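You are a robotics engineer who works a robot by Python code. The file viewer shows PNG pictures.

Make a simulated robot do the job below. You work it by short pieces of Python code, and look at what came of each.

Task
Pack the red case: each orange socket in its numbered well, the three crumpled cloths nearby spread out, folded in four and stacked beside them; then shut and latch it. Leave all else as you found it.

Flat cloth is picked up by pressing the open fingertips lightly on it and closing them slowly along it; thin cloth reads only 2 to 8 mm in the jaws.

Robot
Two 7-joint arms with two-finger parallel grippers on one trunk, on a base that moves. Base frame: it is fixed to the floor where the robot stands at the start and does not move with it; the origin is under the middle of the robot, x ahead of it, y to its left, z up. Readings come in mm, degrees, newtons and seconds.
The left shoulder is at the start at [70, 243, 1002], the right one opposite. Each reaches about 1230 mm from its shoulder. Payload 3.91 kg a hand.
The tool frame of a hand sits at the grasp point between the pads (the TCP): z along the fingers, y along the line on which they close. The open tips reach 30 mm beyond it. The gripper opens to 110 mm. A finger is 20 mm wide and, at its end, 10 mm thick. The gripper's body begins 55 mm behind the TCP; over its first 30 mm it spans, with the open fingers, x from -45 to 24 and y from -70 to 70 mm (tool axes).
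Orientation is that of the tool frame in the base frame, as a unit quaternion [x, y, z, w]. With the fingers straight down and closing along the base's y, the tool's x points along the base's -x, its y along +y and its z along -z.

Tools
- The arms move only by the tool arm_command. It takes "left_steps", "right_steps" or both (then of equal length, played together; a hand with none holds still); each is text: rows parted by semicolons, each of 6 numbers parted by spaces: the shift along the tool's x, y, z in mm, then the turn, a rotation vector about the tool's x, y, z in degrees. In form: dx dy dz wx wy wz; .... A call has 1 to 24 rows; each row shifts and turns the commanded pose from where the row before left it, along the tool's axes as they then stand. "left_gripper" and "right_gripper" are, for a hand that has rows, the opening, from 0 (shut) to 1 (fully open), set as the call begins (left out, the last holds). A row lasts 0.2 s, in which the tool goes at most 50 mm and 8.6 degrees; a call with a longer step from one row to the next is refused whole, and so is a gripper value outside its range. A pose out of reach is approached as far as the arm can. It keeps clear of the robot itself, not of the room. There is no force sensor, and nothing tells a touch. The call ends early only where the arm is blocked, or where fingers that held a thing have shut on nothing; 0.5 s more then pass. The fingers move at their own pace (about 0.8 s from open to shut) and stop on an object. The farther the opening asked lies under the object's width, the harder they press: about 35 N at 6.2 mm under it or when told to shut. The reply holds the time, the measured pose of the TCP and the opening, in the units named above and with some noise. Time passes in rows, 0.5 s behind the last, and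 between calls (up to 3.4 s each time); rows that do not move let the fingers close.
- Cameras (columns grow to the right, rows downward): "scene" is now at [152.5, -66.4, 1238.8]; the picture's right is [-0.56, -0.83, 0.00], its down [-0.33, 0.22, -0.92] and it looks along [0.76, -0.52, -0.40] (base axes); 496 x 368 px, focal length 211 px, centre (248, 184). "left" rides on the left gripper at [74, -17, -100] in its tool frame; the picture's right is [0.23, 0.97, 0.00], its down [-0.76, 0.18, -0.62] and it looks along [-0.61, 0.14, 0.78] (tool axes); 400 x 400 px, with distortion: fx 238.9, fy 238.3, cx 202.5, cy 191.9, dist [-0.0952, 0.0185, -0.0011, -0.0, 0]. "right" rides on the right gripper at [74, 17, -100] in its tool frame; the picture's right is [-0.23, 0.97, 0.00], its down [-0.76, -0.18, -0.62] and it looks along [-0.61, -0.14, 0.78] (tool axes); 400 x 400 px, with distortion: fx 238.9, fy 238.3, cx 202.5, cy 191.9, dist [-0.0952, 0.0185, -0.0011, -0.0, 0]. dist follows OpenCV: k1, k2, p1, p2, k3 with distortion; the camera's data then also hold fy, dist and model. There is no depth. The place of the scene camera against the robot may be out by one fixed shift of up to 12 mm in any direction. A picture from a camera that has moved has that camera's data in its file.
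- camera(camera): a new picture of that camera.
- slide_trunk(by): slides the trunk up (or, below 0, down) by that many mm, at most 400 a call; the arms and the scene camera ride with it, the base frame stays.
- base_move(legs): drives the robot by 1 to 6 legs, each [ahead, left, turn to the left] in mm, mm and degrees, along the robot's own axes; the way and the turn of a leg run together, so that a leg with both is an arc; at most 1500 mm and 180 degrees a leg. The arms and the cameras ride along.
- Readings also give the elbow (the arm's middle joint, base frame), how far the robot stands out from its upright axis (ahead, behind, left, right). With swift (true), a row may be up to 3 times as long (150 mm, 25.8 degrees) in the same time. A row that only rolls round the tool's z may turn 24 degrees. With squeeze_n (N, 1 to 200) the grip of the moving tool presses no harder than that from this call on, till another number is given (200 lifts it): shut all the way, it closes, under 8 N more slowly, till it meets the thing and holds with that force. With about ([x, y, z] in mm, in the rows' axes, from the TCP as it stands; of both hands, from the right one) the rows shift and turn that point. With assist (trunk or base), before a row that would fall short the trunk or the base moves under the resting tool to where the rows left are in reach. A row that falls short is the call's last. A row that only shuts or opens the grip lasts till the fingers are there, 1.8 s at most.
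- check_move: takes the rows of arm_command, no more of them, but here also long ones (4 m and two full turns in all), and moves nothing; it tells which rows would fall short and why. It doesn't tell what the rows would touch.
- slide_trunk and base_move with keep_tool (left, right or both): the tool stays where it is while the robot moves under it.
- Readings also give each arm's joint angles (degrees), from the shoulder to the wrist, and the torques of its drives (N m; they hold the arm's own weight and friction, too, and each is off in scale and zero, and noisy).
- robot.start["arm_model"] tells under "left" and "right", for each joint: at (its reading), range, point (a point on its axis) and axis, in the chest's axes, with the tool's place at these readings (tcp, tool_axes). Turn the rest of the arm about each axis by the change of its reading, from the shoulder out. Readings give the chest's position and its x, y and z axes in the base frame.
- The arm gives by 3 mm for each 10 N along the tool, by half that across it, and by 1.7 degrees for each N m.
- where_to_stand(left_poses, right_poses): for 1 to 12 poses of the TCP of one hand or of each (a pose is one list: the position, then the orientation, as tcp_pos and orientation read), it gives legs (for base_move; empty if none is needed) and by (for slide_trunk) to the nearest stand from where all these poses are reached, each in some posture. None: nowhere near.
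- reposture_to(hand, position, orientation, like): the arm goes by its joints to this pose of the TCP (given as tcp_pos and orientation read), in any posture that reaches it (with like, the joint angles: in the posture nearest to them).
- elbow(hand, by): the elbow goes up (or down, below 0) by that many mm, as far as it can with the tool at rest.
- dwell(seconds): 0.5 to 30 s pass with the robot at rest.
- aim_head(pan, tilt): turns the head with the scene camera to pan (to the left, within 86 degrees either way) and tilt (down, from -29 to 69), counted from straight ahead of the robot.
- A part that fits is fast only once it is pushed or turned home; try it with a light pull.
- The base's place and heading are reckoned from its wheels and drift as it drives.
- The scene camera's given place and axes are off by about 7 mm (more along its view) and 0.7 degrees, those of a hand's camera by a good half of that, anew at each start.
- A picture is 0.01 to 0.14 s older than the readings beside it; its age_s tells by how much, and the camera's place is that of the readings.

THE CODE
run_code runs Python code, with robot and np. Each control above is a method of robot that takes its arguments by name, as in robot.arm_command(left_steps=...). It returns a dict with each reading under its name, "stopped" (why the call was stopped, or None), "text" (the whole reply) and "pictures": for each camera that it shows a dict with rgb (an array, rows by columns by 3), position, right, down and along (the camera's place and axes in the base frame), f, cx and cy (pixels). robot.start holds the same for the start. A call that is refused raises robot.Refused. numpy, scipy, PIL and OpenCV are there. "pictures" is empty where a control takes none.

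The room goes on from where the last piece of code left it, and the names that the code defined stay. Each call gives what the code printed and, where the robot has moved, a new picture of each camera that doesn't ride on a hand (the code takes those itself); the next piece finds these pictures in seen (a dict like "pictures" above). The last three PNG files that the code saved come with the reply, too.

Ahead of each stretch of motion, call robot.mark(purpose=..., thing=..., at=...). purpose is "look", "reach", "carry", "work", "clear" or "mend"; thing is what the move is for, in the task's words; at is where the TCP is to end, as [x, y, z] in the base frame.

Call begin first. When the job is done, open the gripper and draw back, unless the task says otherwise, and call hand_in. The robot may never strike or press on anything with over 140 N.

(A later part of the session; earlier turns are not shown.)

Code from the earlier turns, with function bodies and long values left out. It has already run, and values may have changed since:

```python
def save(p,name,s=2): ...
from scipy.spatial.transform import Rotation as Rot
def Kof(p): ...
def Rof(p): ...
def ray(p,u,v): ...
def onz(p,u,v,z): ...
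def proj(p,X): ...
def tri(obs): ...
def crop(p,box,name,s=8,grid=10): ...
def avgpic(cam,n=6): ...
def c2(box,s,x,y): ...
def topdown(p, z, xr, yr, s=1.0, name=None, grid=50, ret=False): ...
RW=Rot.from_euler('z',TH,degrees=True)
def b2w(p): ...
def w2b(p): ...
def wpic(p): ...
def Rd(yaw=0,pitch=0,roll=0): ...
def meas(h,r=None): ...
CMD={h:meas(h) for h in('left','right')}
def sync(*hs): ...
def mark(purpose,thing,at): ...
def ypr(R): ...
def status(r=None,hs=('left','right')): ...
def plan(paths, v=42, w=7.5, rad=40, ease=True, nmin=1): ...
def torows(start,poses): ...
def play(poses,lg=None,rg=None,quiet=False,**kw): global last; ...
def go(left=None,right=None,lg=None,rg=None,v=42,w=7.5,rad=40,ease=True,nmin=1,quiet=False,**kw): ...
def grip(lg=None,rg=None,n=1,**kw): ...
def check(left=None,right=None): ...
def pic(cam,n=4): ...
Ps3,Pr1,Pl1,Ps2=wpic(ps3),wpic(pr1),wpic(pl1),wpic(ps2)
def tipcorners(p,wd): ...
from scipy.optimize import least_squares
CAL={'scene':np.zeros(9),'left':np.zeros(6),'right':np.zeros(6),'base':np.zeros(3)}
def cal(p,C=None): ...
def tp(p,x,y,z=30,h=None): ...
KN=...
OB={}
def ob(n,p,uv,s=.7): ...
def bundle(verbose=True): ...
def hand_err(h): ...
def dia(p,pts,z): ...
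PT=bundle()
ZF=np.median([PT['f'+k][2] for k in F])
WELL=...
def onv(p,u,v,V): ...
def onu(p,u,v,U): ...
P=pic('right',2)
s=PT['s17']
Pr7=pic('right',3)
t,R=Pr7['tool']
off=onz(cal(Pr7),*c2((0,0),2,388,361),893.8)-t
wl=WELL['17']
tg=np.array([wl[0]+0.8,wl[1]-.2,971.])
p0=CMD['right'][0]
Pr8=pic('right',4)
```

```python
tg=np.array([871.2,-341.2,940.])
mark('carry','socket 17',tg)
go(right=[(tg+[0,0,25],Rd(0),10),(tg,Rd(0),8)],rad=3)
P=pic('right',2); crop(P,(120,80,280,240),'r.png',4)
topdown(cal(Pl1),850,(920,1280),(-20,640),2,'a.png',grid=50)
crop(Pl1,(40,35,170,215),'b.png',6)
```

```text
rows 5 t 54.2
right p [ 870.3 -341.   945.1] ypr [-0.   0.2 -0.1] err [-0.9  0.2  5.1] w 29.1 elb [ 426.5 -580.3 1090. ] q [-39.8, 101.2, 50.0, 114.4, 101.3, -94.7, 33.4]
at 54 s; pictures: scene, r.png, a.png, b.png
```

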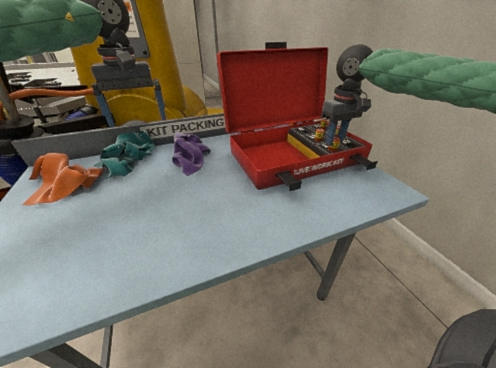

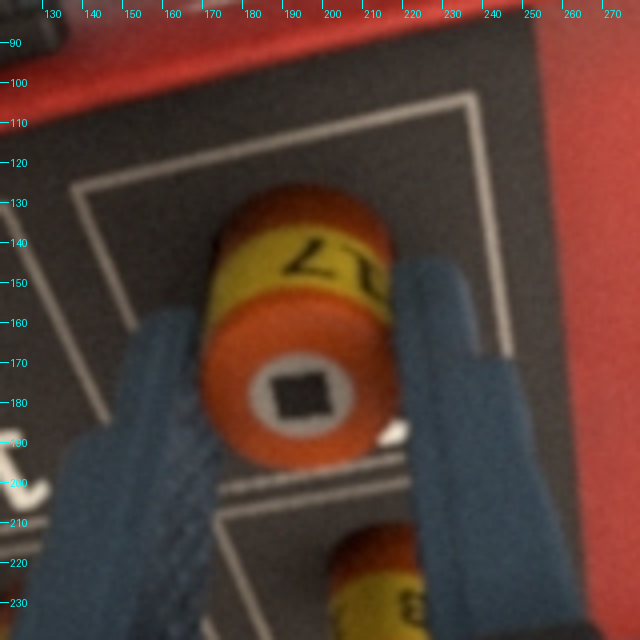

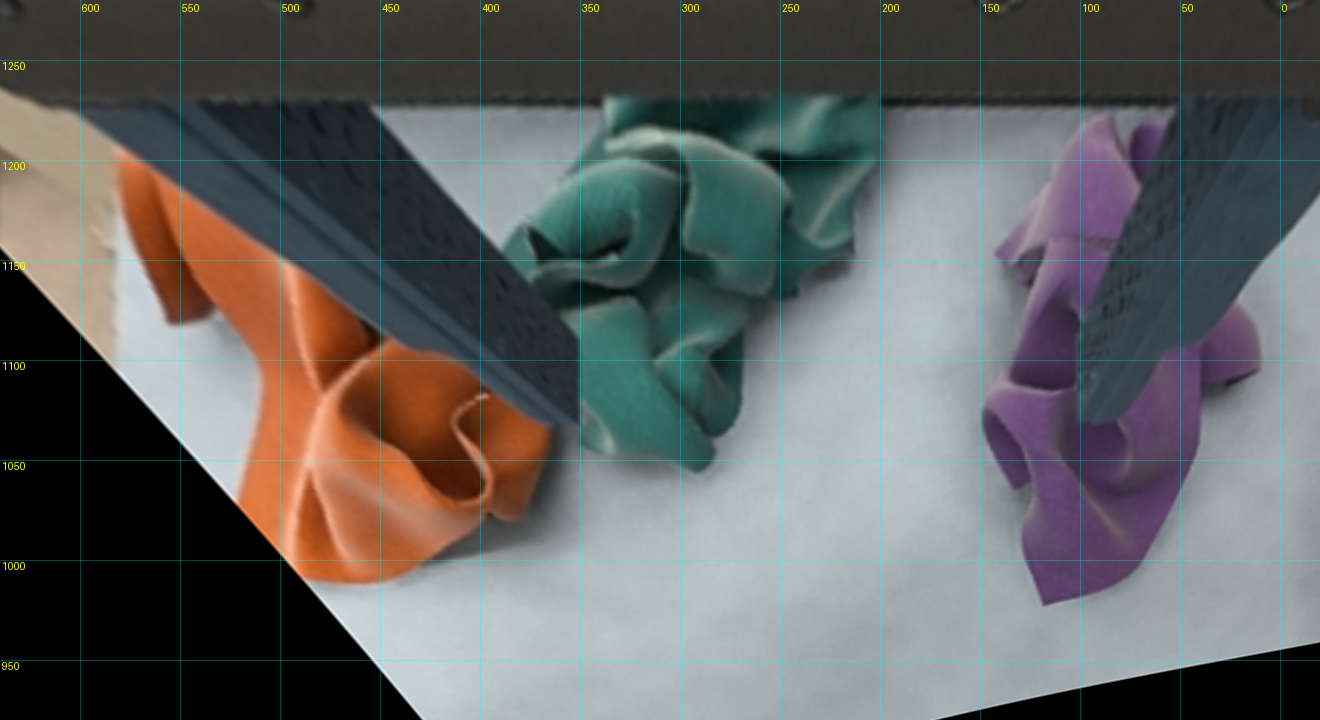

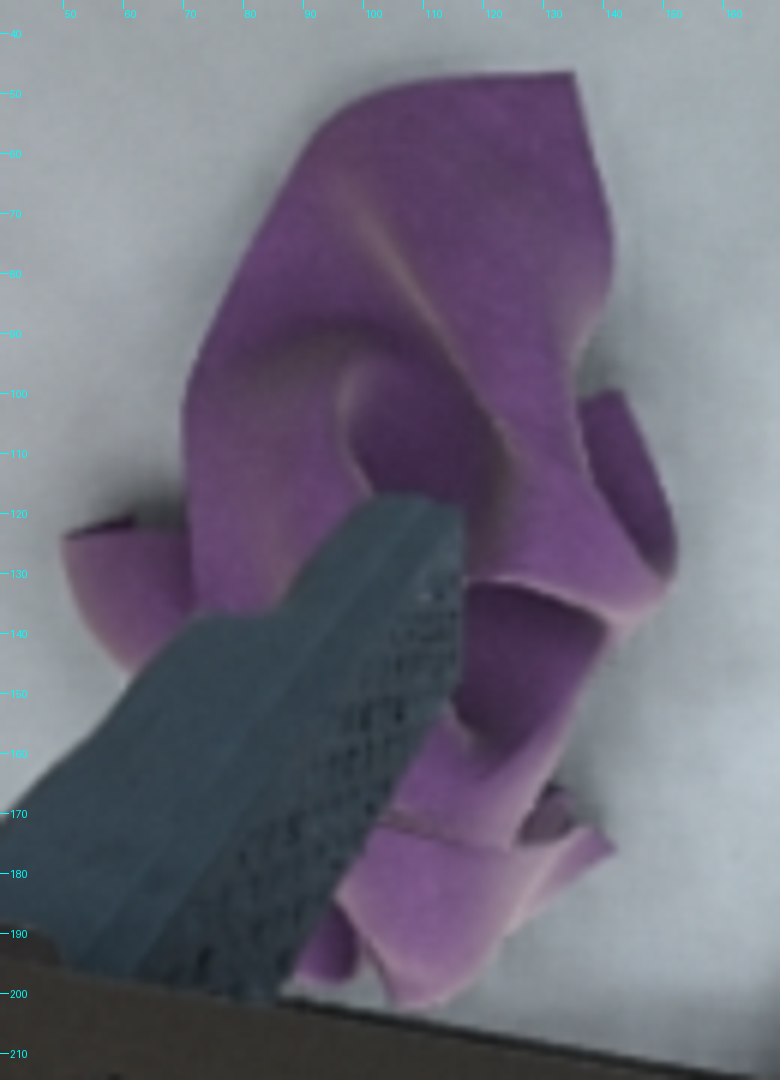

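```python
p0=CMD['right'][0]
mark('clear','socket 17',p0+[0,0,180])
grip(rg=50,quiet=True)
last=robot.slide_trunk(by=180); 
mark('look','crumpled cloths',p0+[0,0,180])
last=robot.aim_head(pan=0,tilt=47); sync(); status(); print(b2w(last['chest position']))
Ps5=pic('scene',5); Pl2=pic('left',5); Pr9=pic('right',3)
save(Ps5,'s.png',3); save(Pl2,'l.png',3); save(Pr9,'r.png',2)
```

```text
left p [ 999.7  201.6 1228.2] ypr [ 0.5 -0.1  0.1] err [0. 0. 0.] w 110.0 elb [ 781.5  653.6 1339. ] q [108.3, 28.0, -87.9, 96.2, -73.0, 98.4, -110.2]
right p [ 870.3 -341.1 1121.5] ypr [-0.   0.1 -0. ] err [0. 0. 0.] w 49.9 elb [ 425.3 -581.2 1264. ] q [-41.3, 100.8, 51.6, 114.7, 101.0, -95.0, 33.6]
[ 256.1  181.7 1181.4]
at 59 s; pictures: scene, s.png, l.png, r.png
```

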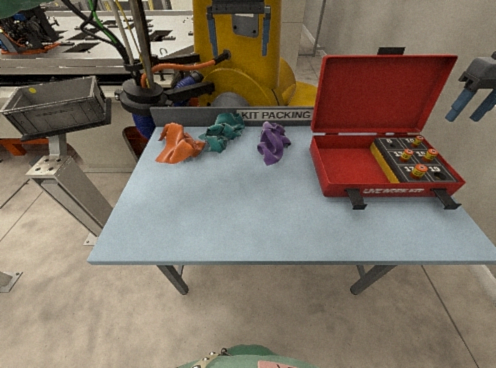

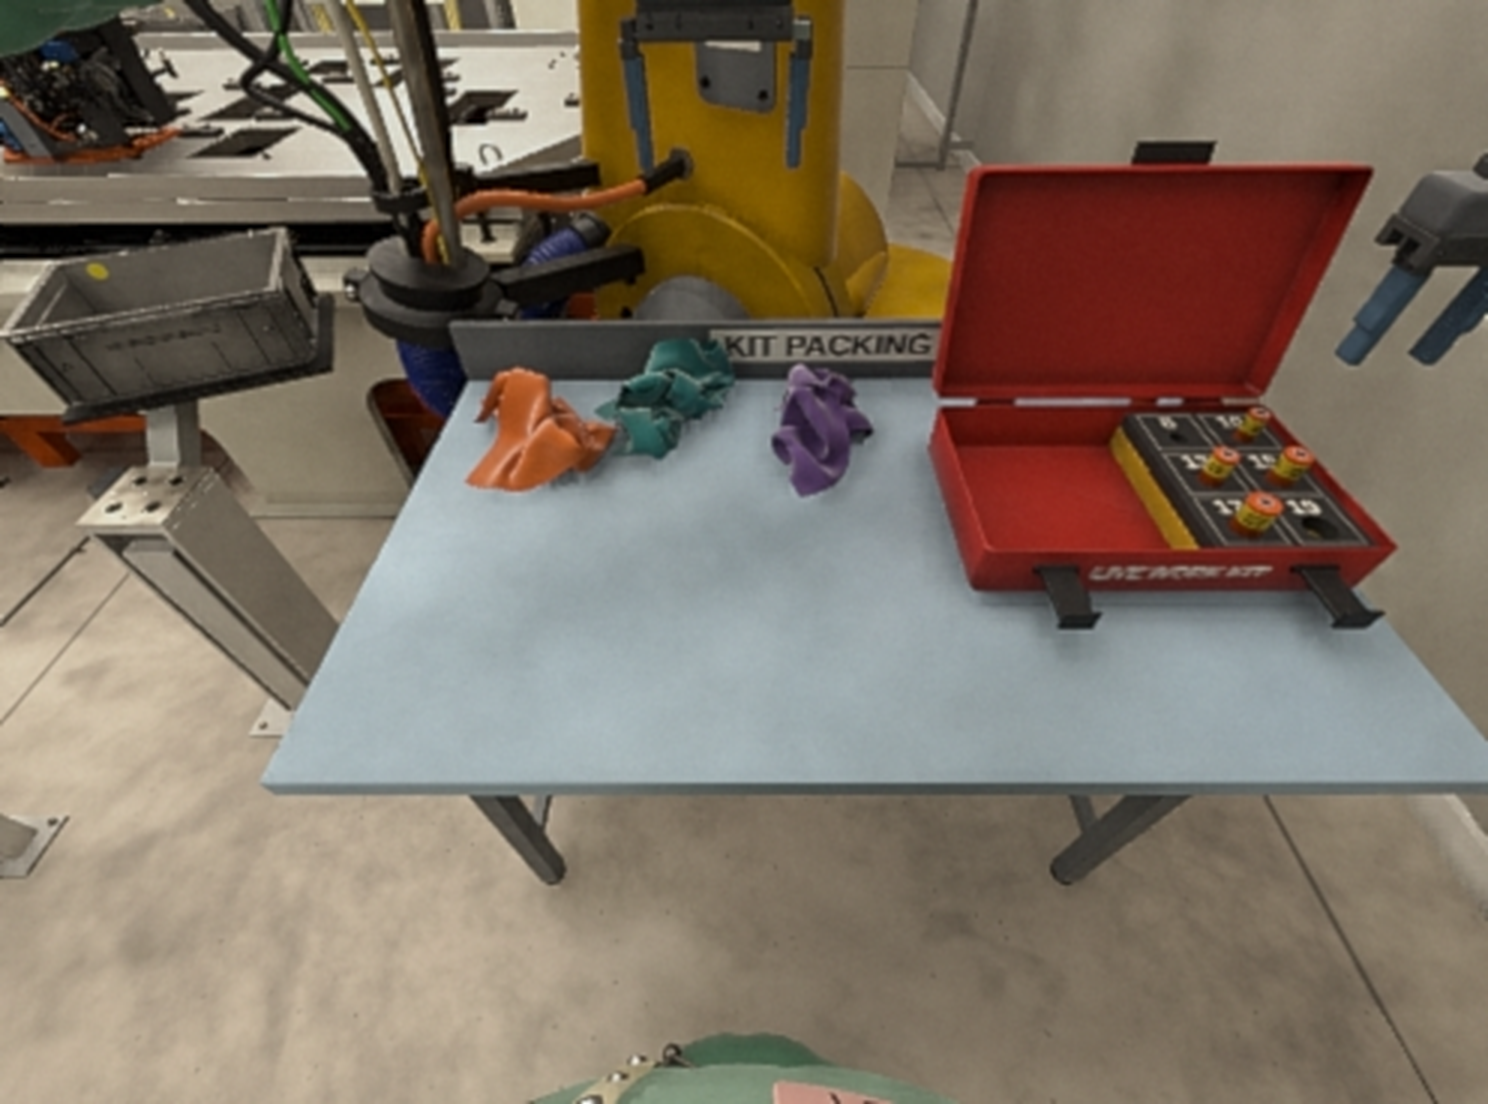

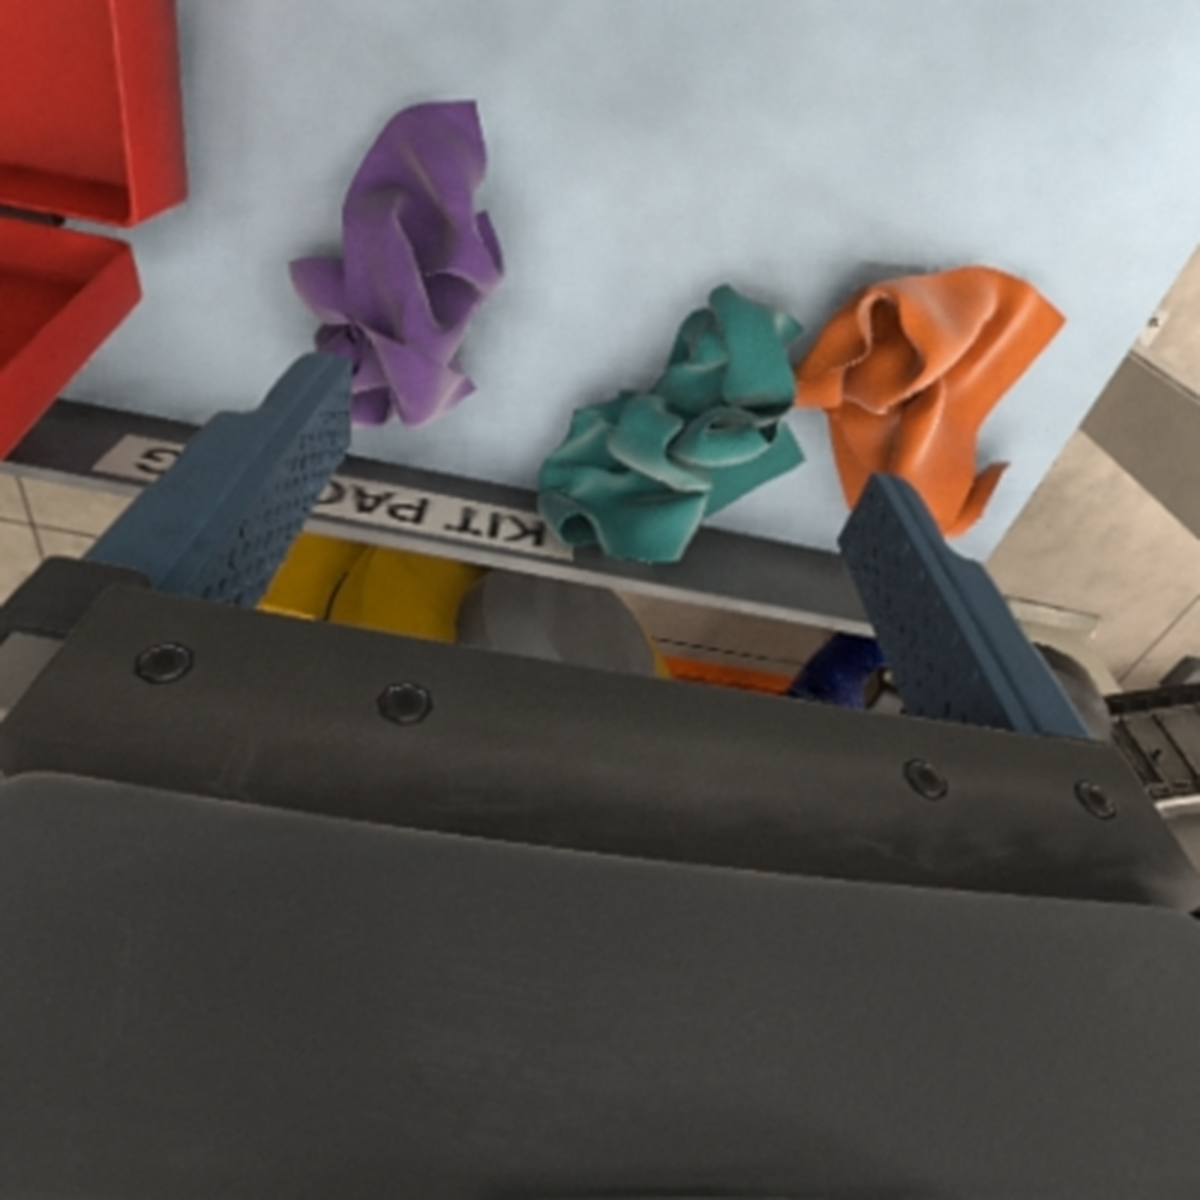

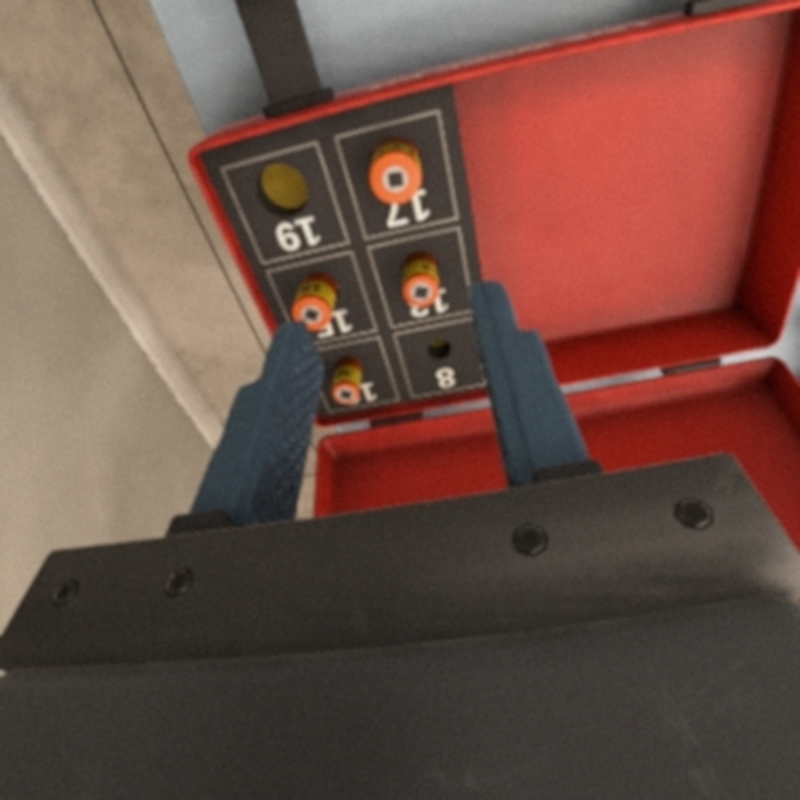

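```python
Pl2=pic('left',10); Ps5=pic('scene',10)
crop(Pl2,(85,25,180,150),'a.png',9)
crop(Pl2,(170,80,365,195),'b.png',7)
crop(Ps5,(145,105,300,175),'c.png',9)
```

```text
at 59 s; pictures: a.png, b.png, c.png
```

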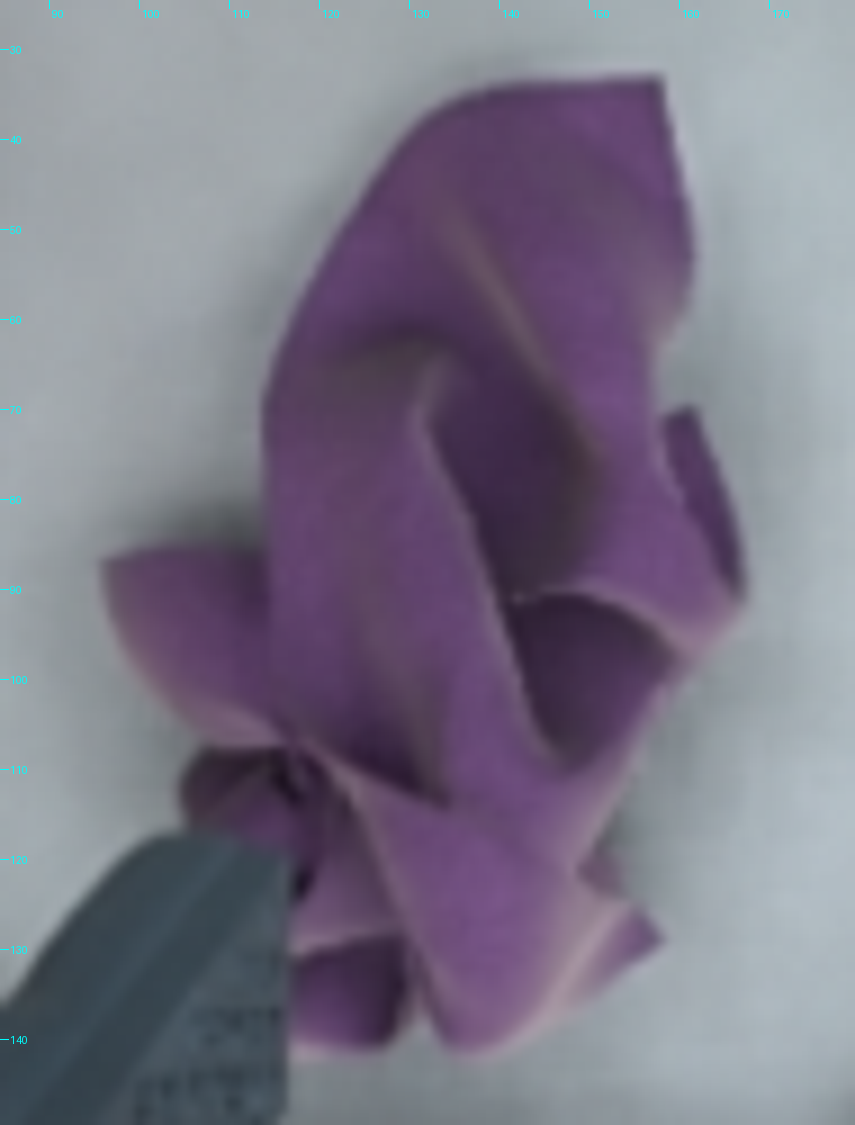

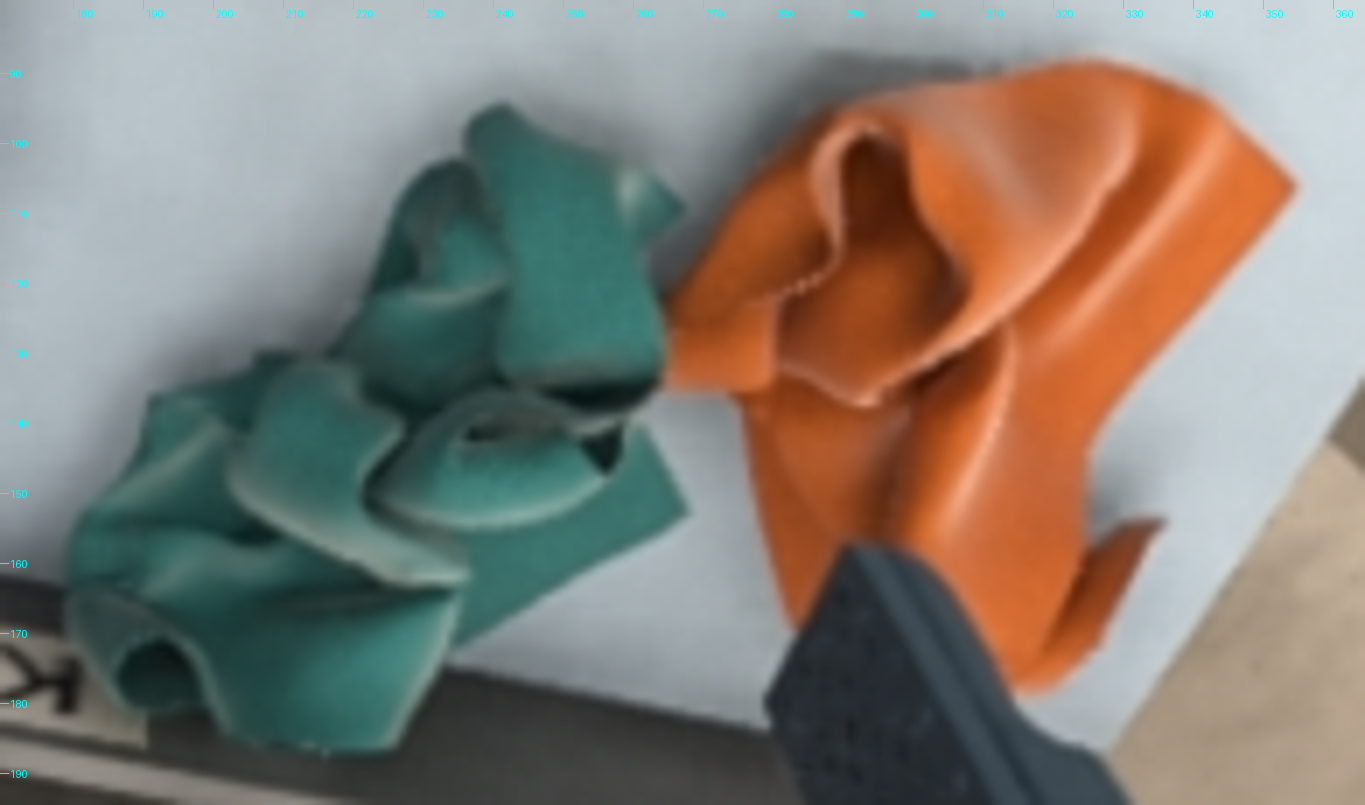

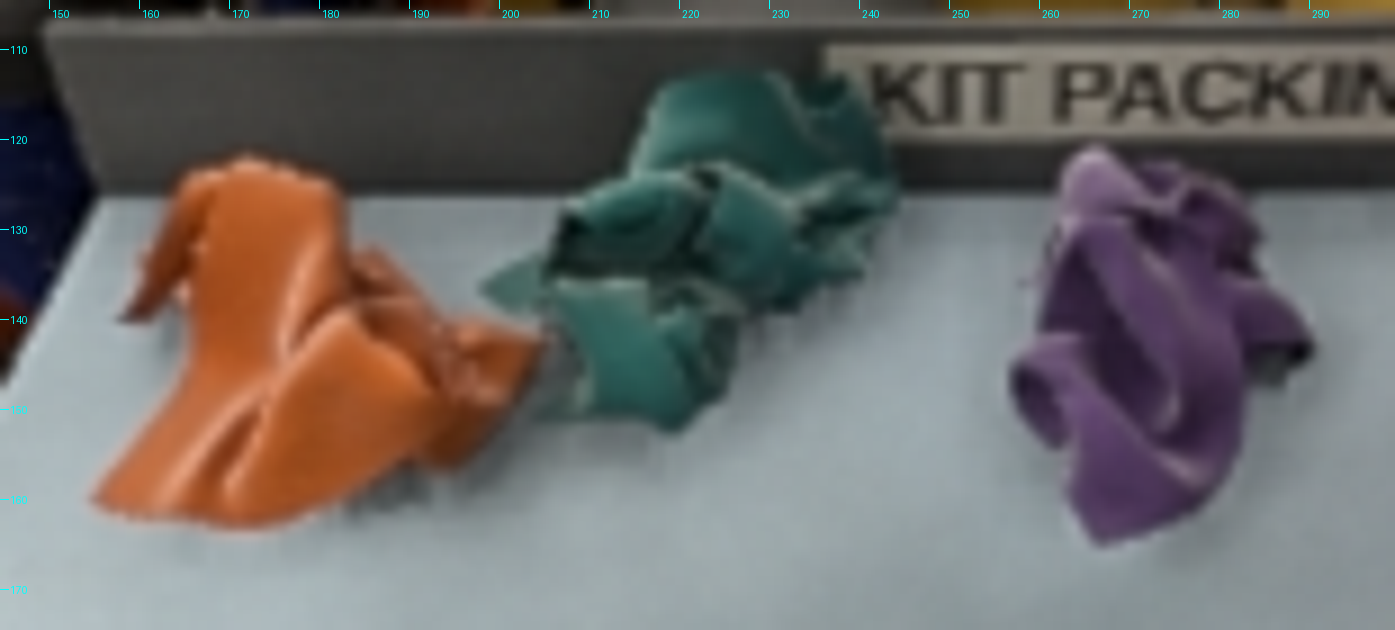

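```python
ob('purpleC',Pl2,c2((85,25),9,662,75),.6); ob('purpleC',Ps5,c2((145,105),9,1103,547),.8)
ob('pB',Pl2,c2((85,25),9,666,940),.7); ob('pB',Pl1,c2((40,35),6,618,850),.7); ob('pB',Ps5,c2((145,105),9,1022,284),1.)
ob('pD',Pl2,c2((85,25),9,101,562),.8); ob('pD',Pl1,c2((40,35),6,62,537),.8); ob('pD',Ps5,c2((145,105),9,1315,350),1.)
ob('o1',Pl2,c2((170,80),7,1299,186),.7); ob('o1',Ps5,c2((145,105),9,88,499),.7); ob('o1',Ps3,(21.5,204),1)
ob('o2',Pl2,c2((170,80),7,1168,520),.7); ob('o2',Ps5,c2((145,105),9,118,321),.7); ob('o2',Pl1,(379,204.5),1)
ob('g1',Pl2,c2((170,80),7,691,513),.7); ob('g1',Ps5,c2((145,105),9,478,290),.7)
ob('g2',Pl2,c2((170,80),7,686,210),.7); ob('g2',Pl1,(293.5,151),.8)
for k,a,b in (('17',(396,179),(1267,500)),('13',(421,292),(1226,453)),('15',(311,314),(1299,453)),('10',(346,394),(1261,413))):
    ob('i'+k,Pr9,c2((0,0),2,*a),.6); ob('i'+k,Ps5,c2((0,0),3,*b),.8)
hl=Pl2['tool']
KN+=[(Ps5,tp(None,10,60,h=hl),c2((0,0),3,646,170),.8),(Ps5,tp(None,10,-60,h=hl),c2((0,0),3,793,168),.8)]
PT=bundle(False); 
with np.printoptions(precision=2): print(CAL)
for k in ['purpleC','pB','pD','o1','o2','g1','g2','i17','i13','i15','i10','s15','f13TR']: print(k,PT[k],[round(float(np.linalg.norm(proj(cal(p),PT[k])[0]-uv)),1) for p,uv,s in OB[k]])
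for p,X,uv,s in KN[-6:]: print(proj(cal(p),X)[0]-uv)
topdown(cal(Pl2),841,(920,1280),(-40,620),2,'a.png',grid=20)
topdown(cal(Ps5),840,(560,1300),(-520,640),1,'b.png',grid=50)
```

```text
{'scene': array([ 3.86, -3.63,  3.26, -0.35,  0.28,  0.53, -3.31,  0.34, -4.06]), 'left': array([-0.25,  2.97,  0.27, -0.42,  0.01,  0.03]), 'right': array([ 3.51, -6.84, -0.18, -0.9 ,  0.56,  0.09]), 'base': array([ 6.26, -0.2 ,  0.18])}
purpleC [979.9 116.2 839.1] [0.3, 0.4, 0.3, 1.4]
pB [1162.5  141.7  839.2] [0.0, 0.1, 0.7]
pD [1096.3    9.7  849.1] [0.0, 0.0, 0.1]
o1 [1008.3  538.   840.5] [0.2, 0.3, 0.2]
o2 [1117.3  553.   852.7] [0.1, 0.1, 0.2]
g1 [1161.9  399.9  838.3] [0.2, 0.3]
g2 [1066.1  359.8  833.9] [0.2, 0.2]
i17 [ 869.  -340.3  935.9] [0.1, 0.7]
i13 [ 945.7 -341.6  932.1] [0.0, 0.0]
i15 [ 944.1 -418.6  933.4] [0.0, 0.2]
i10 [1017.8 -416.5  934.8] [0.1, 0.6]
s15 [775.1  22.  894. ] [0.2, 0.1, 0.2, 0.4, 0.1]
f13TR [ 922.1 -308.5  894.6] [0.3, 0.1]
[1.8 0.7]
[0.8 0.7]
[ 0.5 -0.3]
[ 0.5 -0.4]
[ 0.2 -0.4]
[-0.4 -0.1]
at 59 s; pictures: a.png, b.png
```

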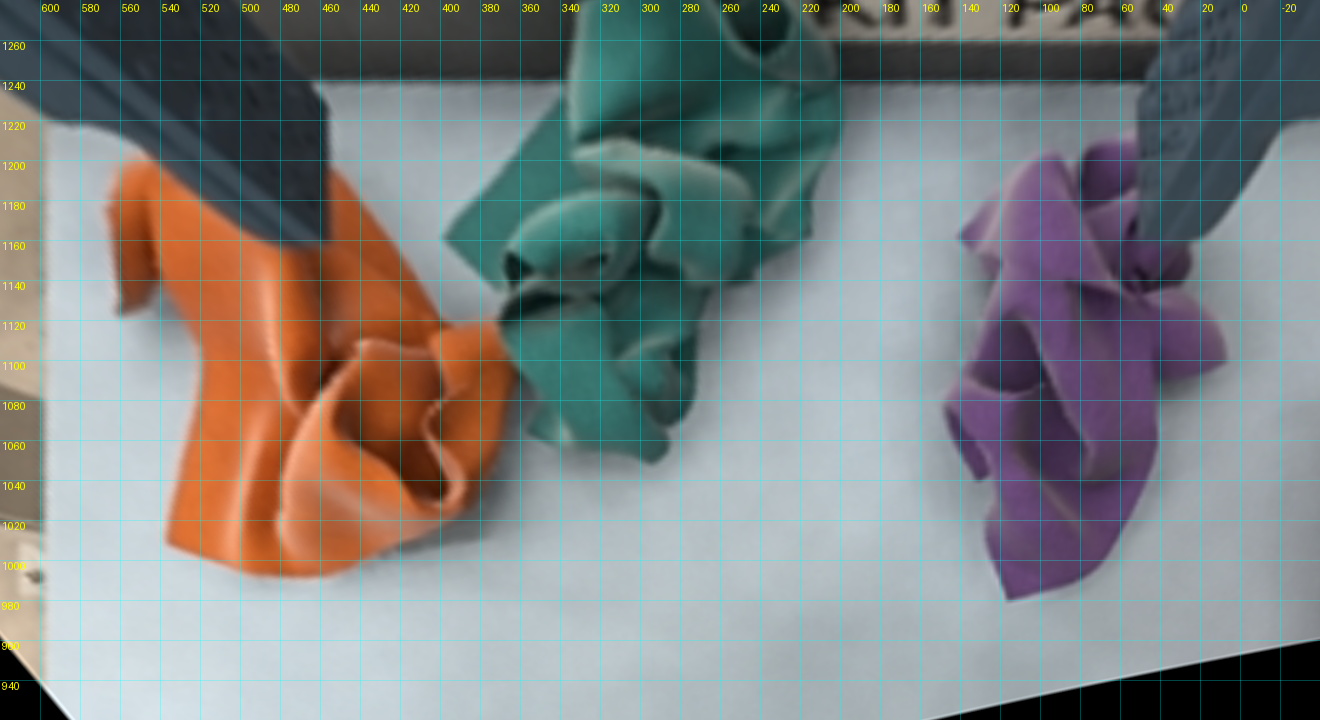

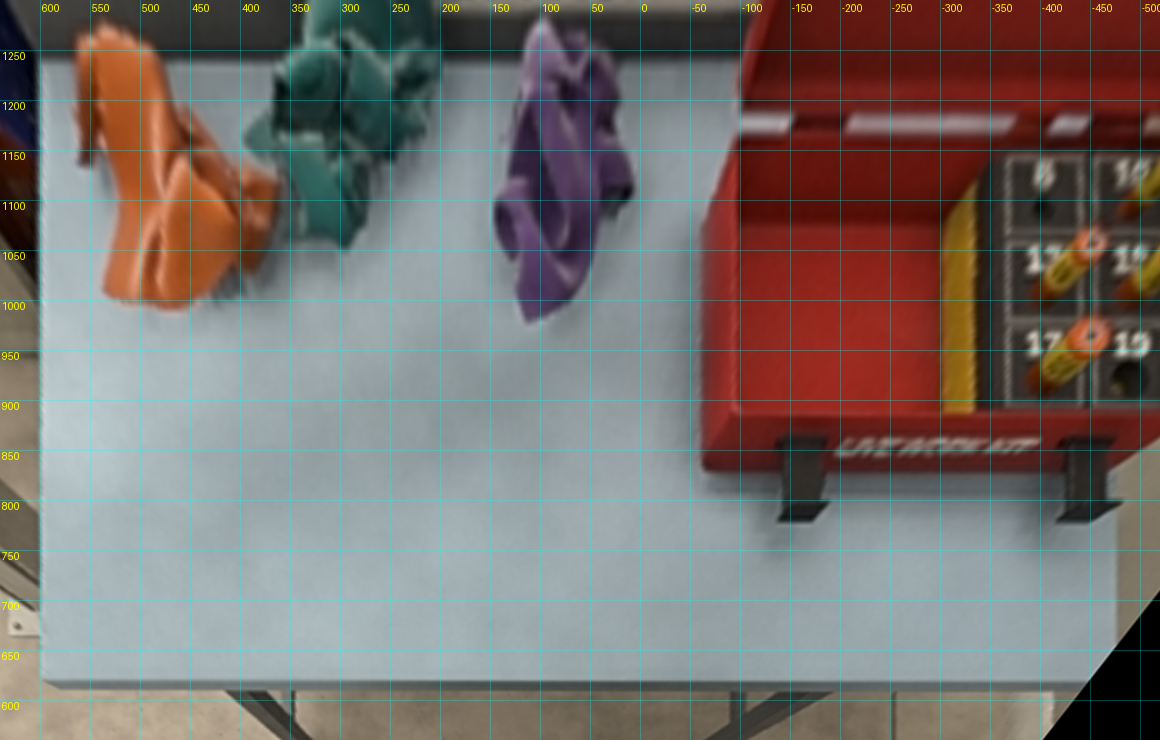

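```python
AM=robot.start['arm_model']
def chestT(r=None):
    r=r or last
    return b2w(r['chest position']), RW.inv().as_matrix()@np.array(r['chest axes'],float).T
def fk(h,q,full=False):
    m=AM[h]; T=np.eye(4); pts=[]
    for i in range(7):
        a=np.array(m['axis'][i]); a=a/np.linalg.norm(a); p=np.array(m['point'][i]); R=Rot.from_rotvec(a*np.radians(q[i]-m['at'][i])).as_matrix()
        pts.append(T[:3,:3]@p+T[:3,3])
        Ti=np.eye(4); Ti[:3,:3]=R; Ti[:3,3]=p-R@p; T=T@Ti
    c,Rc=chestT(); p=Rc@(T[:3,:3]@m['tcp']+T[:3,3])+c; R=Rot.from_matrix(Rc@T[:3,:3]@np.array(m['tool_axes']).T)
    return (p,R,np.array([Rc@x+c for x in pts])) if full else (p,R)
for h in('left','right'):
    p,R,pts=fk(h,last[h+'_joint angles'],True); print(p,ypr(R),meas(h)[0],pts[3],b2w(last[h+'_elbow']))
def ik(h,p,R,q0,wq=0.02,elbz=None):
    rg=np.array(AM[h]['range']); q0=np.clip(np.array(q0,float),rg[:,0]+1,rg[:,1]-1)
    def res(q):
        a,B,pts=fk(h,q,True); r=[a-p,np.degrees((B*R.inv()).as_rotvec())*3,(q-q0)*wq]
        if elbz is not None: r.append([(pts[3][2]-elbz)*.05])
        return np.concatenate(r)
    o=least_squares(res,q0,bounds=(rg[:,0]+.5,rg[:,1]-.5)); a,B,pts=fk(h,o.x,True)
    return o.x,round(float(np.linalg.norm(a-p)),1),round(float(np.degrees((B*R.inv()).magnitude())),1),pts[3]
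q0=[100,40,-85,105,107,-95,50]
for p,R in [([900,420,1100],Rd(0)),([900,420,1100],Rd(-90)),([680,400,870],Rd(-90)),([960,400,870],Rd(-90)),([1160,400,870],Rd(0)),([1020,520,870],Rd(-45)),([700,400,1200],Rd(-90)),([950,400,1200],Rd(-90)),([800,250,870],Rd(0)),([680,400,870],Rd(-90,0,35)),([960,400,870],Rd(-90,0,-35))]:
    print(p,ypr(R),*ik('left',np.array(p,float),R,q0))
print()
for q0 in (last['right_joint angles'],q0):
  for p,R in [([1000,94,870],Rd(18)),([680,100,870],Rd(90)),([960,100,870],Rd(90)),([700,100,1200],Rd(90)),([950,100,1200],Rd(90)),([800,250,870],Rd(0)),([800,380,870],Rd(0)),([950,-180,900],Rd(0)),([850,250,1300],Rd(18))]:
    print(p,ypr(R),*ik('right',np.array(p,float),R,q0))
```

```text
[ 991.2  205.  1235. ] [ 0.5  0.4 -0.1] [ 999.7  201.6 1228.2] [ 783.1  653.1 1338.8] [ 781.5  653.6 1339. ]
[ 862.6 -338.1 1128.9] [-0.   0.6 -0.2] [ 870.3 -341.1 1121.5] [ 427.1 -581.9 1264.5] [ 425.3 -581.2 1264. ]
[900, 420, 1100] [ 0. -0.  0.] [ 99.4  54.7 -88.7 118.8  99.1 -95.2  64.1] 0.0 0.0 [ 650.2  850.7 1238.9]
[900, 420, 1100] [-90.  -0.   0.] [ 96.4  54.6 -85.1 118.8  98.2 -97.  -25.6] 0.0 0.0 [ 652.9  850.3 1223.7]
[680, 400, 870] [-90.  -0.   0.] [  81.9   60.9 -101.   143.5   75.1  -83.    -6.7] 6.0 2.1 [ 602.2  885.5 1133.6]
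[960, 400, 870] [-90.  -0.   0.] [ 87.1  48.8 -99.8 110.2  83.9 -79.4 -28.3] 0.0 0.0 [ 695.3  813.9 1156.1]
[1160, 400, 870] [ 0. -0.  0.] [ 85.9  34.8 -96.8  78.3  88.6 -80.4  43.3] 0.0 0.0 [ 776.7  710.4 1144.7]
[1020, 520, 870] [-45.  -0.   0.] [ 86.2  54.4 -98.1 100.8  85.7 -79.5   1.4] 0.0 0.0 [ 655.2  849.5 1154.1]
[700, 400, 1200] [-90.  -0.   0.] [ 101.3   58.7  -70.9  138.7  116.  -103.8   -6.2] 0.0 0.0 [ 614.5  874.3 1254.8]
[950, 400, 1200] [-90.  -0.   0.] [ 100.6   48.1  -80.4  108.6  102.6 -104.2  -27.8] 0.0 0.0 [ 692.9  809.3 1260. ]
[800, 250, 870] [ 0. -0.  0.] [ 81.7  39.2 -96.4 127.2  77.8 -84.7  88.4] 0.0 0.0 [ 750.   745.  1114.5]
[680, 400, 870] [-90.  -0.  35.] [ 58.6  58.2 -81.2 143.5  47.5 -93.8  -6.7] 62.2 17.6 [ 584.3  870.9 1022.7]
[960, 400, 870] [-90.  -0. -35.] [  77.9   41.7  -89.5   93.   108.2 -104.8  -36.7] 0.0 0.0 [ 731.6  763.7 1092.7]

[1000, 94, 870] [18. -0.  0.] [-65.5 146.5  45.8 109.7 100.4 -45.3  47.9] 40.2 10.7 [ 756.3 -329.5 1351.7]
[680, 100, 870] [90. -0.  0.] [-65.5 146.5  46.1 142.7  78.3 -52.2  15.4] 13.6 3.9 [ 756.3 -329.4 1351.9]
[960, 100, 870] [90. -0.  0.] [-65.5 146.5  46.3 113.4  98.2 -46.8 -19.7] 33.2 9.0 [ 756.3 -329.3 1352. ]
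[700, 100, 1200] [90. -0.  0.] [-50.1 137.2  78.  135.9 121.7 -81.3  -2. ] 0.0 0.0 [ 650.7 -395.  1446.6]
[950, 100, 1200] [90. -0.  0.] [-59.2 143.8  74.1 106.6 114.3 -86.3 -23.5] 0.0 0.0 [ 720.2 -344.4 1407.3]
[800, 250, 870] [ 0. -0.  0.] [-65.5 146.5  51.5 130.8  87.7 -37.5  92.7] 95.0 21.4 [ 756.4 -327.5 1354.8]
[800, 380, 870] [ 0. -0.  0.] [-65.5 146.5  54.9 131.3  87.  -28.5  95.3] 186.7 33.0 [ 756.3 -326.4 1356.7]
[950, -180, 900] [ 0. -0.  0.] [-65.5 122.3  48.  111.3  95.  -66.2  48.3] 0.0 0.0 [ 617.5 -497.  1289. ]
[850, 250, 1300] [18. -0.  0.] [-60.  146.5  90.  113.6 118.7 -80.5  63.9] 39.5 14.4 [ 730.1 -321.  1417.9]
[1000, 94, 870] [18. -0.  0.] [ 85.5  36.6 -97.4 102.8  84.2 -81.   49.4] 0.0 0.0 [ 776.3 -346.3 1141.7]
[680, 100, 870] [90. -0.  0.] [  85.1   42.3 -104.1  141.9   74.   -82.3   11.7] 0.0 0.0 [ 744.7 -390.4 1137.3]
[960, 100, 870] [90. -0.  0.] [ 87.   37.7 -99.7 108.2  84.  -79.8 -18.2] 0.0 0.0 [ 771.7 -354.7 1152.1]
[700, 100, 1200] [90. -0.  0.] [ 101.6   41.7  -72.   135.9  114.9 -101.     8.5] 0.0 0.0 [ 738.9 -386.6 1279.1]
[950, 100, 1200] [90. -0.  0.] [ 100.8   37.2  -80.6  106.6  103.1 -102.6  -17.9] 0.0 0.0 [ 766.1 -350.7 1273.1]
[800, 250, 870] [ 0. -0.  0.] [ 82.   25.  -96.3 120.3  78.8 -85.4  96.7] 0.0 0.0 [ 821.5 -247.9 1107.5]
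[800, 380, 870] [ 0. -0.  0.] [ 82.9  10.5 -96.8 109.6  80.7 -84.8 100.4] 0.0 0.0 [ 854.  -115.  1111.7]
[950, -180, 900] [ 0. -0.  0.] [ 86.9  63.9 -96.5 111.3  85.3 -81.9  48.3] 0.0 0.0 [ 594.  -524.2 1163.6]
[850, 250, 1300] [18. -0.  0.] [ 113.1   23.6  -82.   106.   115.5 -100.    68.7] 0.0 0.0 [ 788.3 -236.1 1387.5]
at 59 s; pictures: none, as the robot has not moved
```

```python
qn=[100,40,-85,105,107,-95,50]
for h,p,R in (('left',[880,470,1150],Rd(0)),('right',[930,80,1060],Rd(18))):
    q1,*_=ik(h,np.array(p,float),R,qn); qa=np.array(last[h+'_joint angles']); print(h,q1)
    for t in np.linspace(0,1,9):
        a,B,pts=fk(h,qa+(q1-qa)*t,True); print('  ',a,'elb',pts[3],'wr',pts[5],'dir',np.round(B.apply([0,0,100])))
    globals()['q_'+h]=q1
```

```text
left [102.5  59.9 -86.3 119.7 102.8 -99.4  60.6]
   [ 991.2  205.  1235. ] elb [ 783.1  653.1 1338.8] wr [ 989.7  205.4 1425.1] dir [   1.   -0. -100.]
   [ 948.8  144.6 1257.3] elb [ 768.9  686.9 1328. ] wr [ 983.8  243.4 1415.8] dir [-18. -52. -83.]
   [ 936.3  112.7 1325.4] elb [ 752.3  719.4 1316.9] wr [ 975.5  280.3 1406. ] dir [-21. -88. -42.]
   [ 970.3  126.  1394. ] elb [ 733.4  750.5 1305.6] wr [ 964.9  315.9 1395.6] dir [   3. -100.   -1.]
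   [1032.8  180.9 1415.9] elb [ 712.2  780.1 1294.3] wr [ 952.1  350.2 1384.9] dir [ 42. -89.  16.]
   [1081.1  258.9 1371.5] elb [ 688.9  807.9 1282.9] wr [ 937.   382.8 1373.9] dir [ 76. -65.  -1.]
   [1074.2  338.4 1281.2] elb [ 663.5  833.9 1271.8] wr [ 919.9  413.7 1362.7] dir [ 81. -40. -43.]
   [ 999.2  408.  1192.5] elb [ 636.2  857.9 1260.8] wr [ 900.9  442.8 1351.4] dir [ 52. -18. -84.]
   [ 880.  470. 1150.] elb [ 607.2  879.9 1250.3] wr [ 880.   469.9 1340. ] dir [  -0.   -0. -100.]
right [ 96.5  41.8 -90.2 114.1  96.1 -91.8  54.9]
   [ 862.6 -338.1 1128.9] elb [ 427.1 -581.9 1264.5] wr [ 860.7 -337.5 1318.9] dir [   1.   -0. -100.]
   [ 833.7 -387.2 1098.4] elb [ 373.9 -595.2 1217.9] wr [ 830.3 -401.7 1287.8] dir [   2.    8. -100.]
   [ 824.2 -392.5 1052. ] elb [ 356.4 -597.  1151. ] wr [ 819.8 -428.8 1238.5] dir [  2.  19. -98.]
   [ 839.6 -352.  1008. ] elb [ 380.  -586.6 1083.2] wr [ 836.6 -410.5 1188.8] dir [  2.  31. -95.]
   [ 872.1 -273.1  983.5] elb [ 440.8 -564.3 1034.3] wr [ 874.7 -347.5 1158.4] dir [ -1.  39. -92.]
   [ 905.6 -170.6  985.1] elb [ 526.6 -531.1 1020.1] wr [ 916.6 -249.  1157.9] dir [ -6.  41. -91.]
   [ 926.1  -64.2 1006.3] elb [ 619.2 -488.9 1049.4] wr [ 943.3 -131.4 1183.3] dir [ -9.  35. -93.]
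   [ 931.    25.3 1034. ] elb [ 698.9 -439.7 1122.4] wr [ 945.8  -15.  1219.1] dir [ -8.  21. -97.]
   [ 930.   80. 1060.] elb [ 747.8 -385.9 1230.6] wr [ 930.    80.1 1250. ] dir [  -0.   -0. -100.]
at 59 s; pictures: none, as the robot has not moved
```

```python
def repost(h,p,R,like):
    global last
    last=robot.reposture_to(hand=h,position=[float(x) for x in w2b(p)],orientation=[float(x) for x in (RW*R).as_quat()],like=[float(x) for x in like])
    CMD[h]=(np.array(p,float),R); status(hs=[h]); print(last['time_s'])
mark('reach','purple cloth',[880,470,1150])
repost('left',[880,470,1150],Rd(0),q_left)
mark('reach','purple cloth',[985,90,1040])
q1,*_=ik('right',np.array([985,90,1040.]),Rd(18),qn)
repost('right',[985,90,1040],Rd(18),q1)
Pr10=pic('right',5); Pl3=pic('left',5); save(Pr10,'r.png',3); save(Pl3,'l.png',3)
```

```text
left p [ 879.6  469.8 1149.9] ypr [ 0.1 -0.  -0.1] err [-0.4 -0.2 -0.1] w 110.0 elb [ 603.1  883.1 1243. ] q [100.9, 60.4, -83.6, 120.6, 102.6, -100.5, 61.3]
66.0
right p [ 984.7   90.3 1040.5] ypr [18.1  0.   0.2] err [-0.3  0.3  0.5] w 49.9 elb [ 762.1 -365.6 1212. ] q [94.1, 39.2, -88.8, 107.8, 93.8, -92.2, 51.1]
76.2
at 76 s; pictures: scene, r.png, l.png
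```

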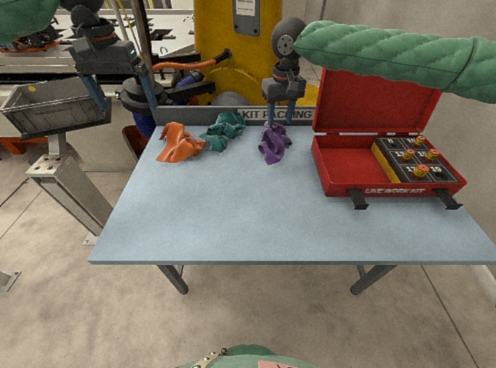

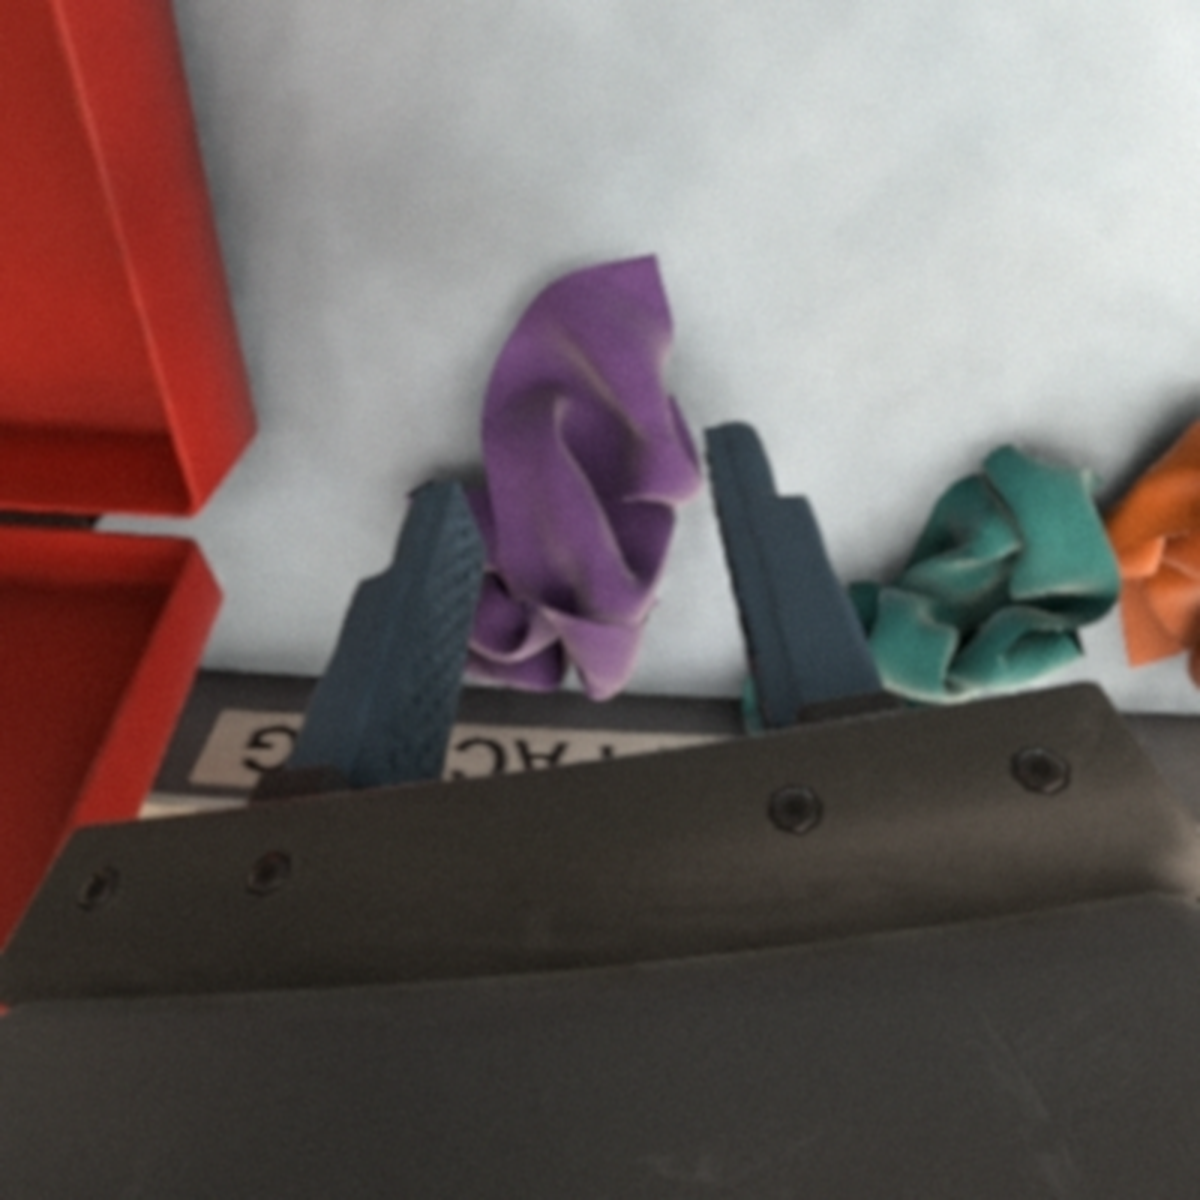

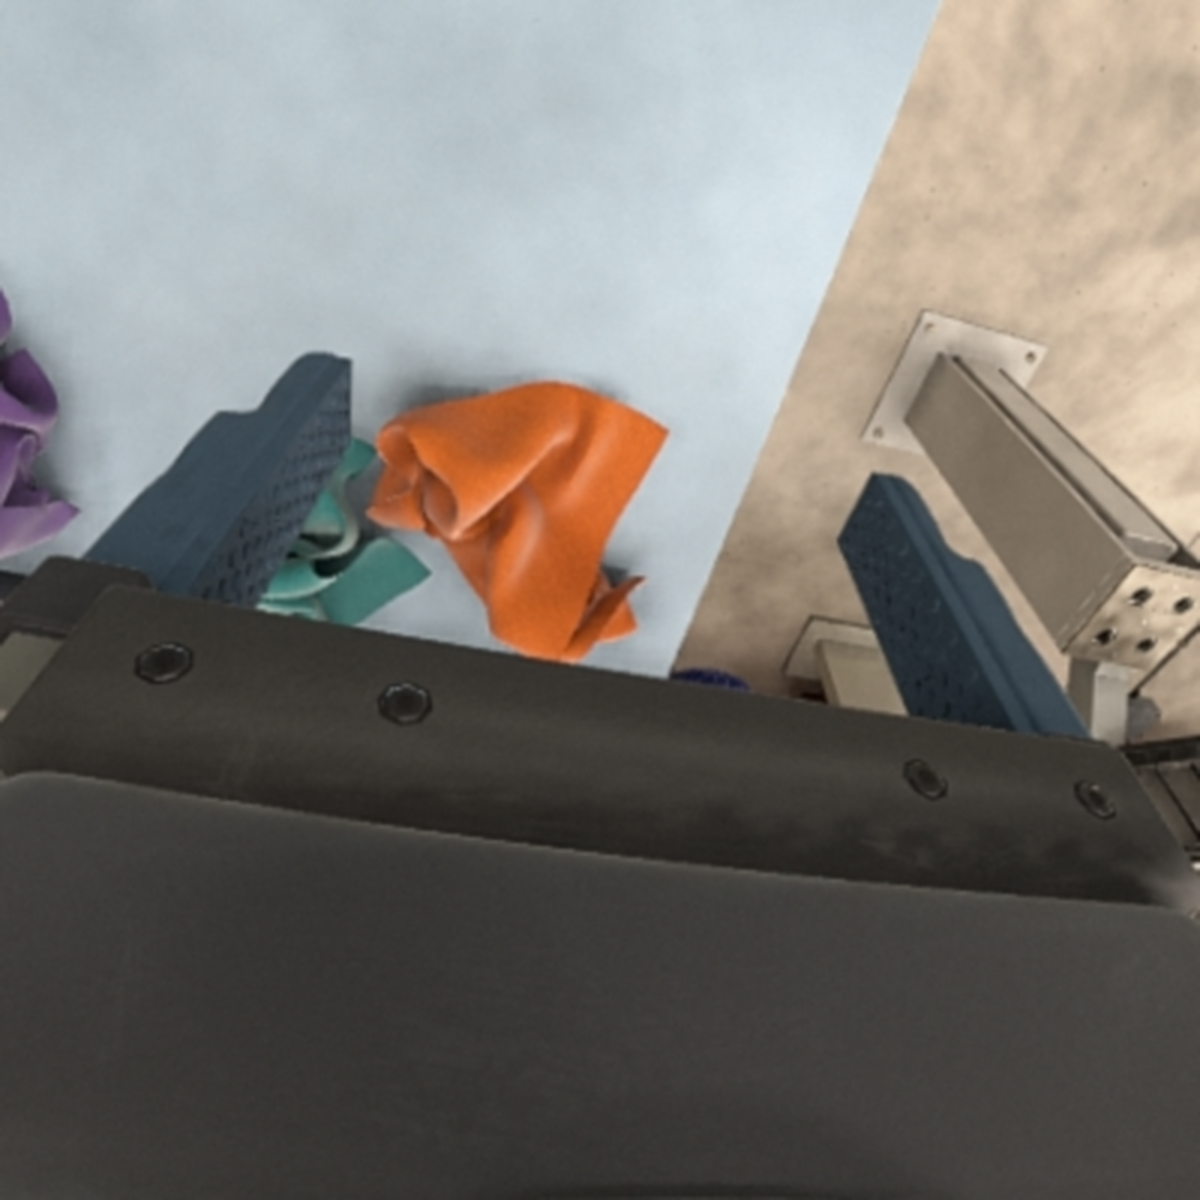

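```python
ob('purpleC',Pr10,c2((0,0),3,656,254),.6); ob('pB',Pl3,c2((0,0),3,81,511),.7); ob('o1',Pl3,c2((0,0),3,669,432),.7); ob('g1',Pl3,c2((0,0),3,432,574),.7); ob('o2',Pl3,c2((0,0),3,645,577),.7)
PT=bundle(False)
with np.printoptions(precision=2): print(CAL)
for k in ['purpleC','pB','o1','o2','g1']: print(k,PT[k],[round(float(np.linalg.norm(proj(cal(p),PT[k])[0]-uv)),1) for p,uv,s in OB[k]])
topdown(cal(Pr10),841,(950,1230),(-10,190),4,'a.png',grid=20)
def dirv(a): return np.array([np.cos(np.radians(a)),np.sin(np.radians(a)),0])
A=PT['purpleC'].copy(); tg=A+14*dirv(18)+27*dirv(-72); tg[2]=868.5; print(tg)
mark('reach','purple cloth',tg)
go(right=[(tg+[0,0,25],Rd(18),40),(tg,Rd(18),9)],rg=36,rad=8)
P=pic('right',3); save(P,'r.png',3)
```

```text
{'scene': array([ 3.84, -3.76,  3.16, -0.43,  0.29,  0.47, -3.26,  0.27, -3.45]), 'left': array([-0.22,  2.99,  0.19, -0.42,  0.  , -0.03]), 'right': array([ 3.48, -6.86, -0.08, -0.91,  0.56,  0.08]), 'base': array([6.42, 0.02, 0.16])}
purpleC [980.  115.8 838.1] [0.4, 0.6, 0.2, 1.3, 0.2]
pB [1163.3  141.5  837.9] [0.1, 0.2, 0.6, 0.2]
o1 [1008.4  539.2  838.7] [0.3, 0.3, 0.2, 0.3]
o2 [1116.7  552.5  852.7] [0.3, 0.2, 0.1, 0.2]
g1 [1162.7  400.5  836.5] [0.1, 0.3, 0.0]
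[1001.6   94.5  868.5]
rows 8 t 78.2
right p [1001.6   94.8  871.5] ypr [18.2  0.1 -0. ] err [0.  0.3 3. ] w 36.3 elb [ 769.9 -351.4 1132. ] q [84.0, 37.3, -94.5, 104.0, 82.9, -82.9, 49.6]
at 78 s; pictures: scene, a.png, r.png
```

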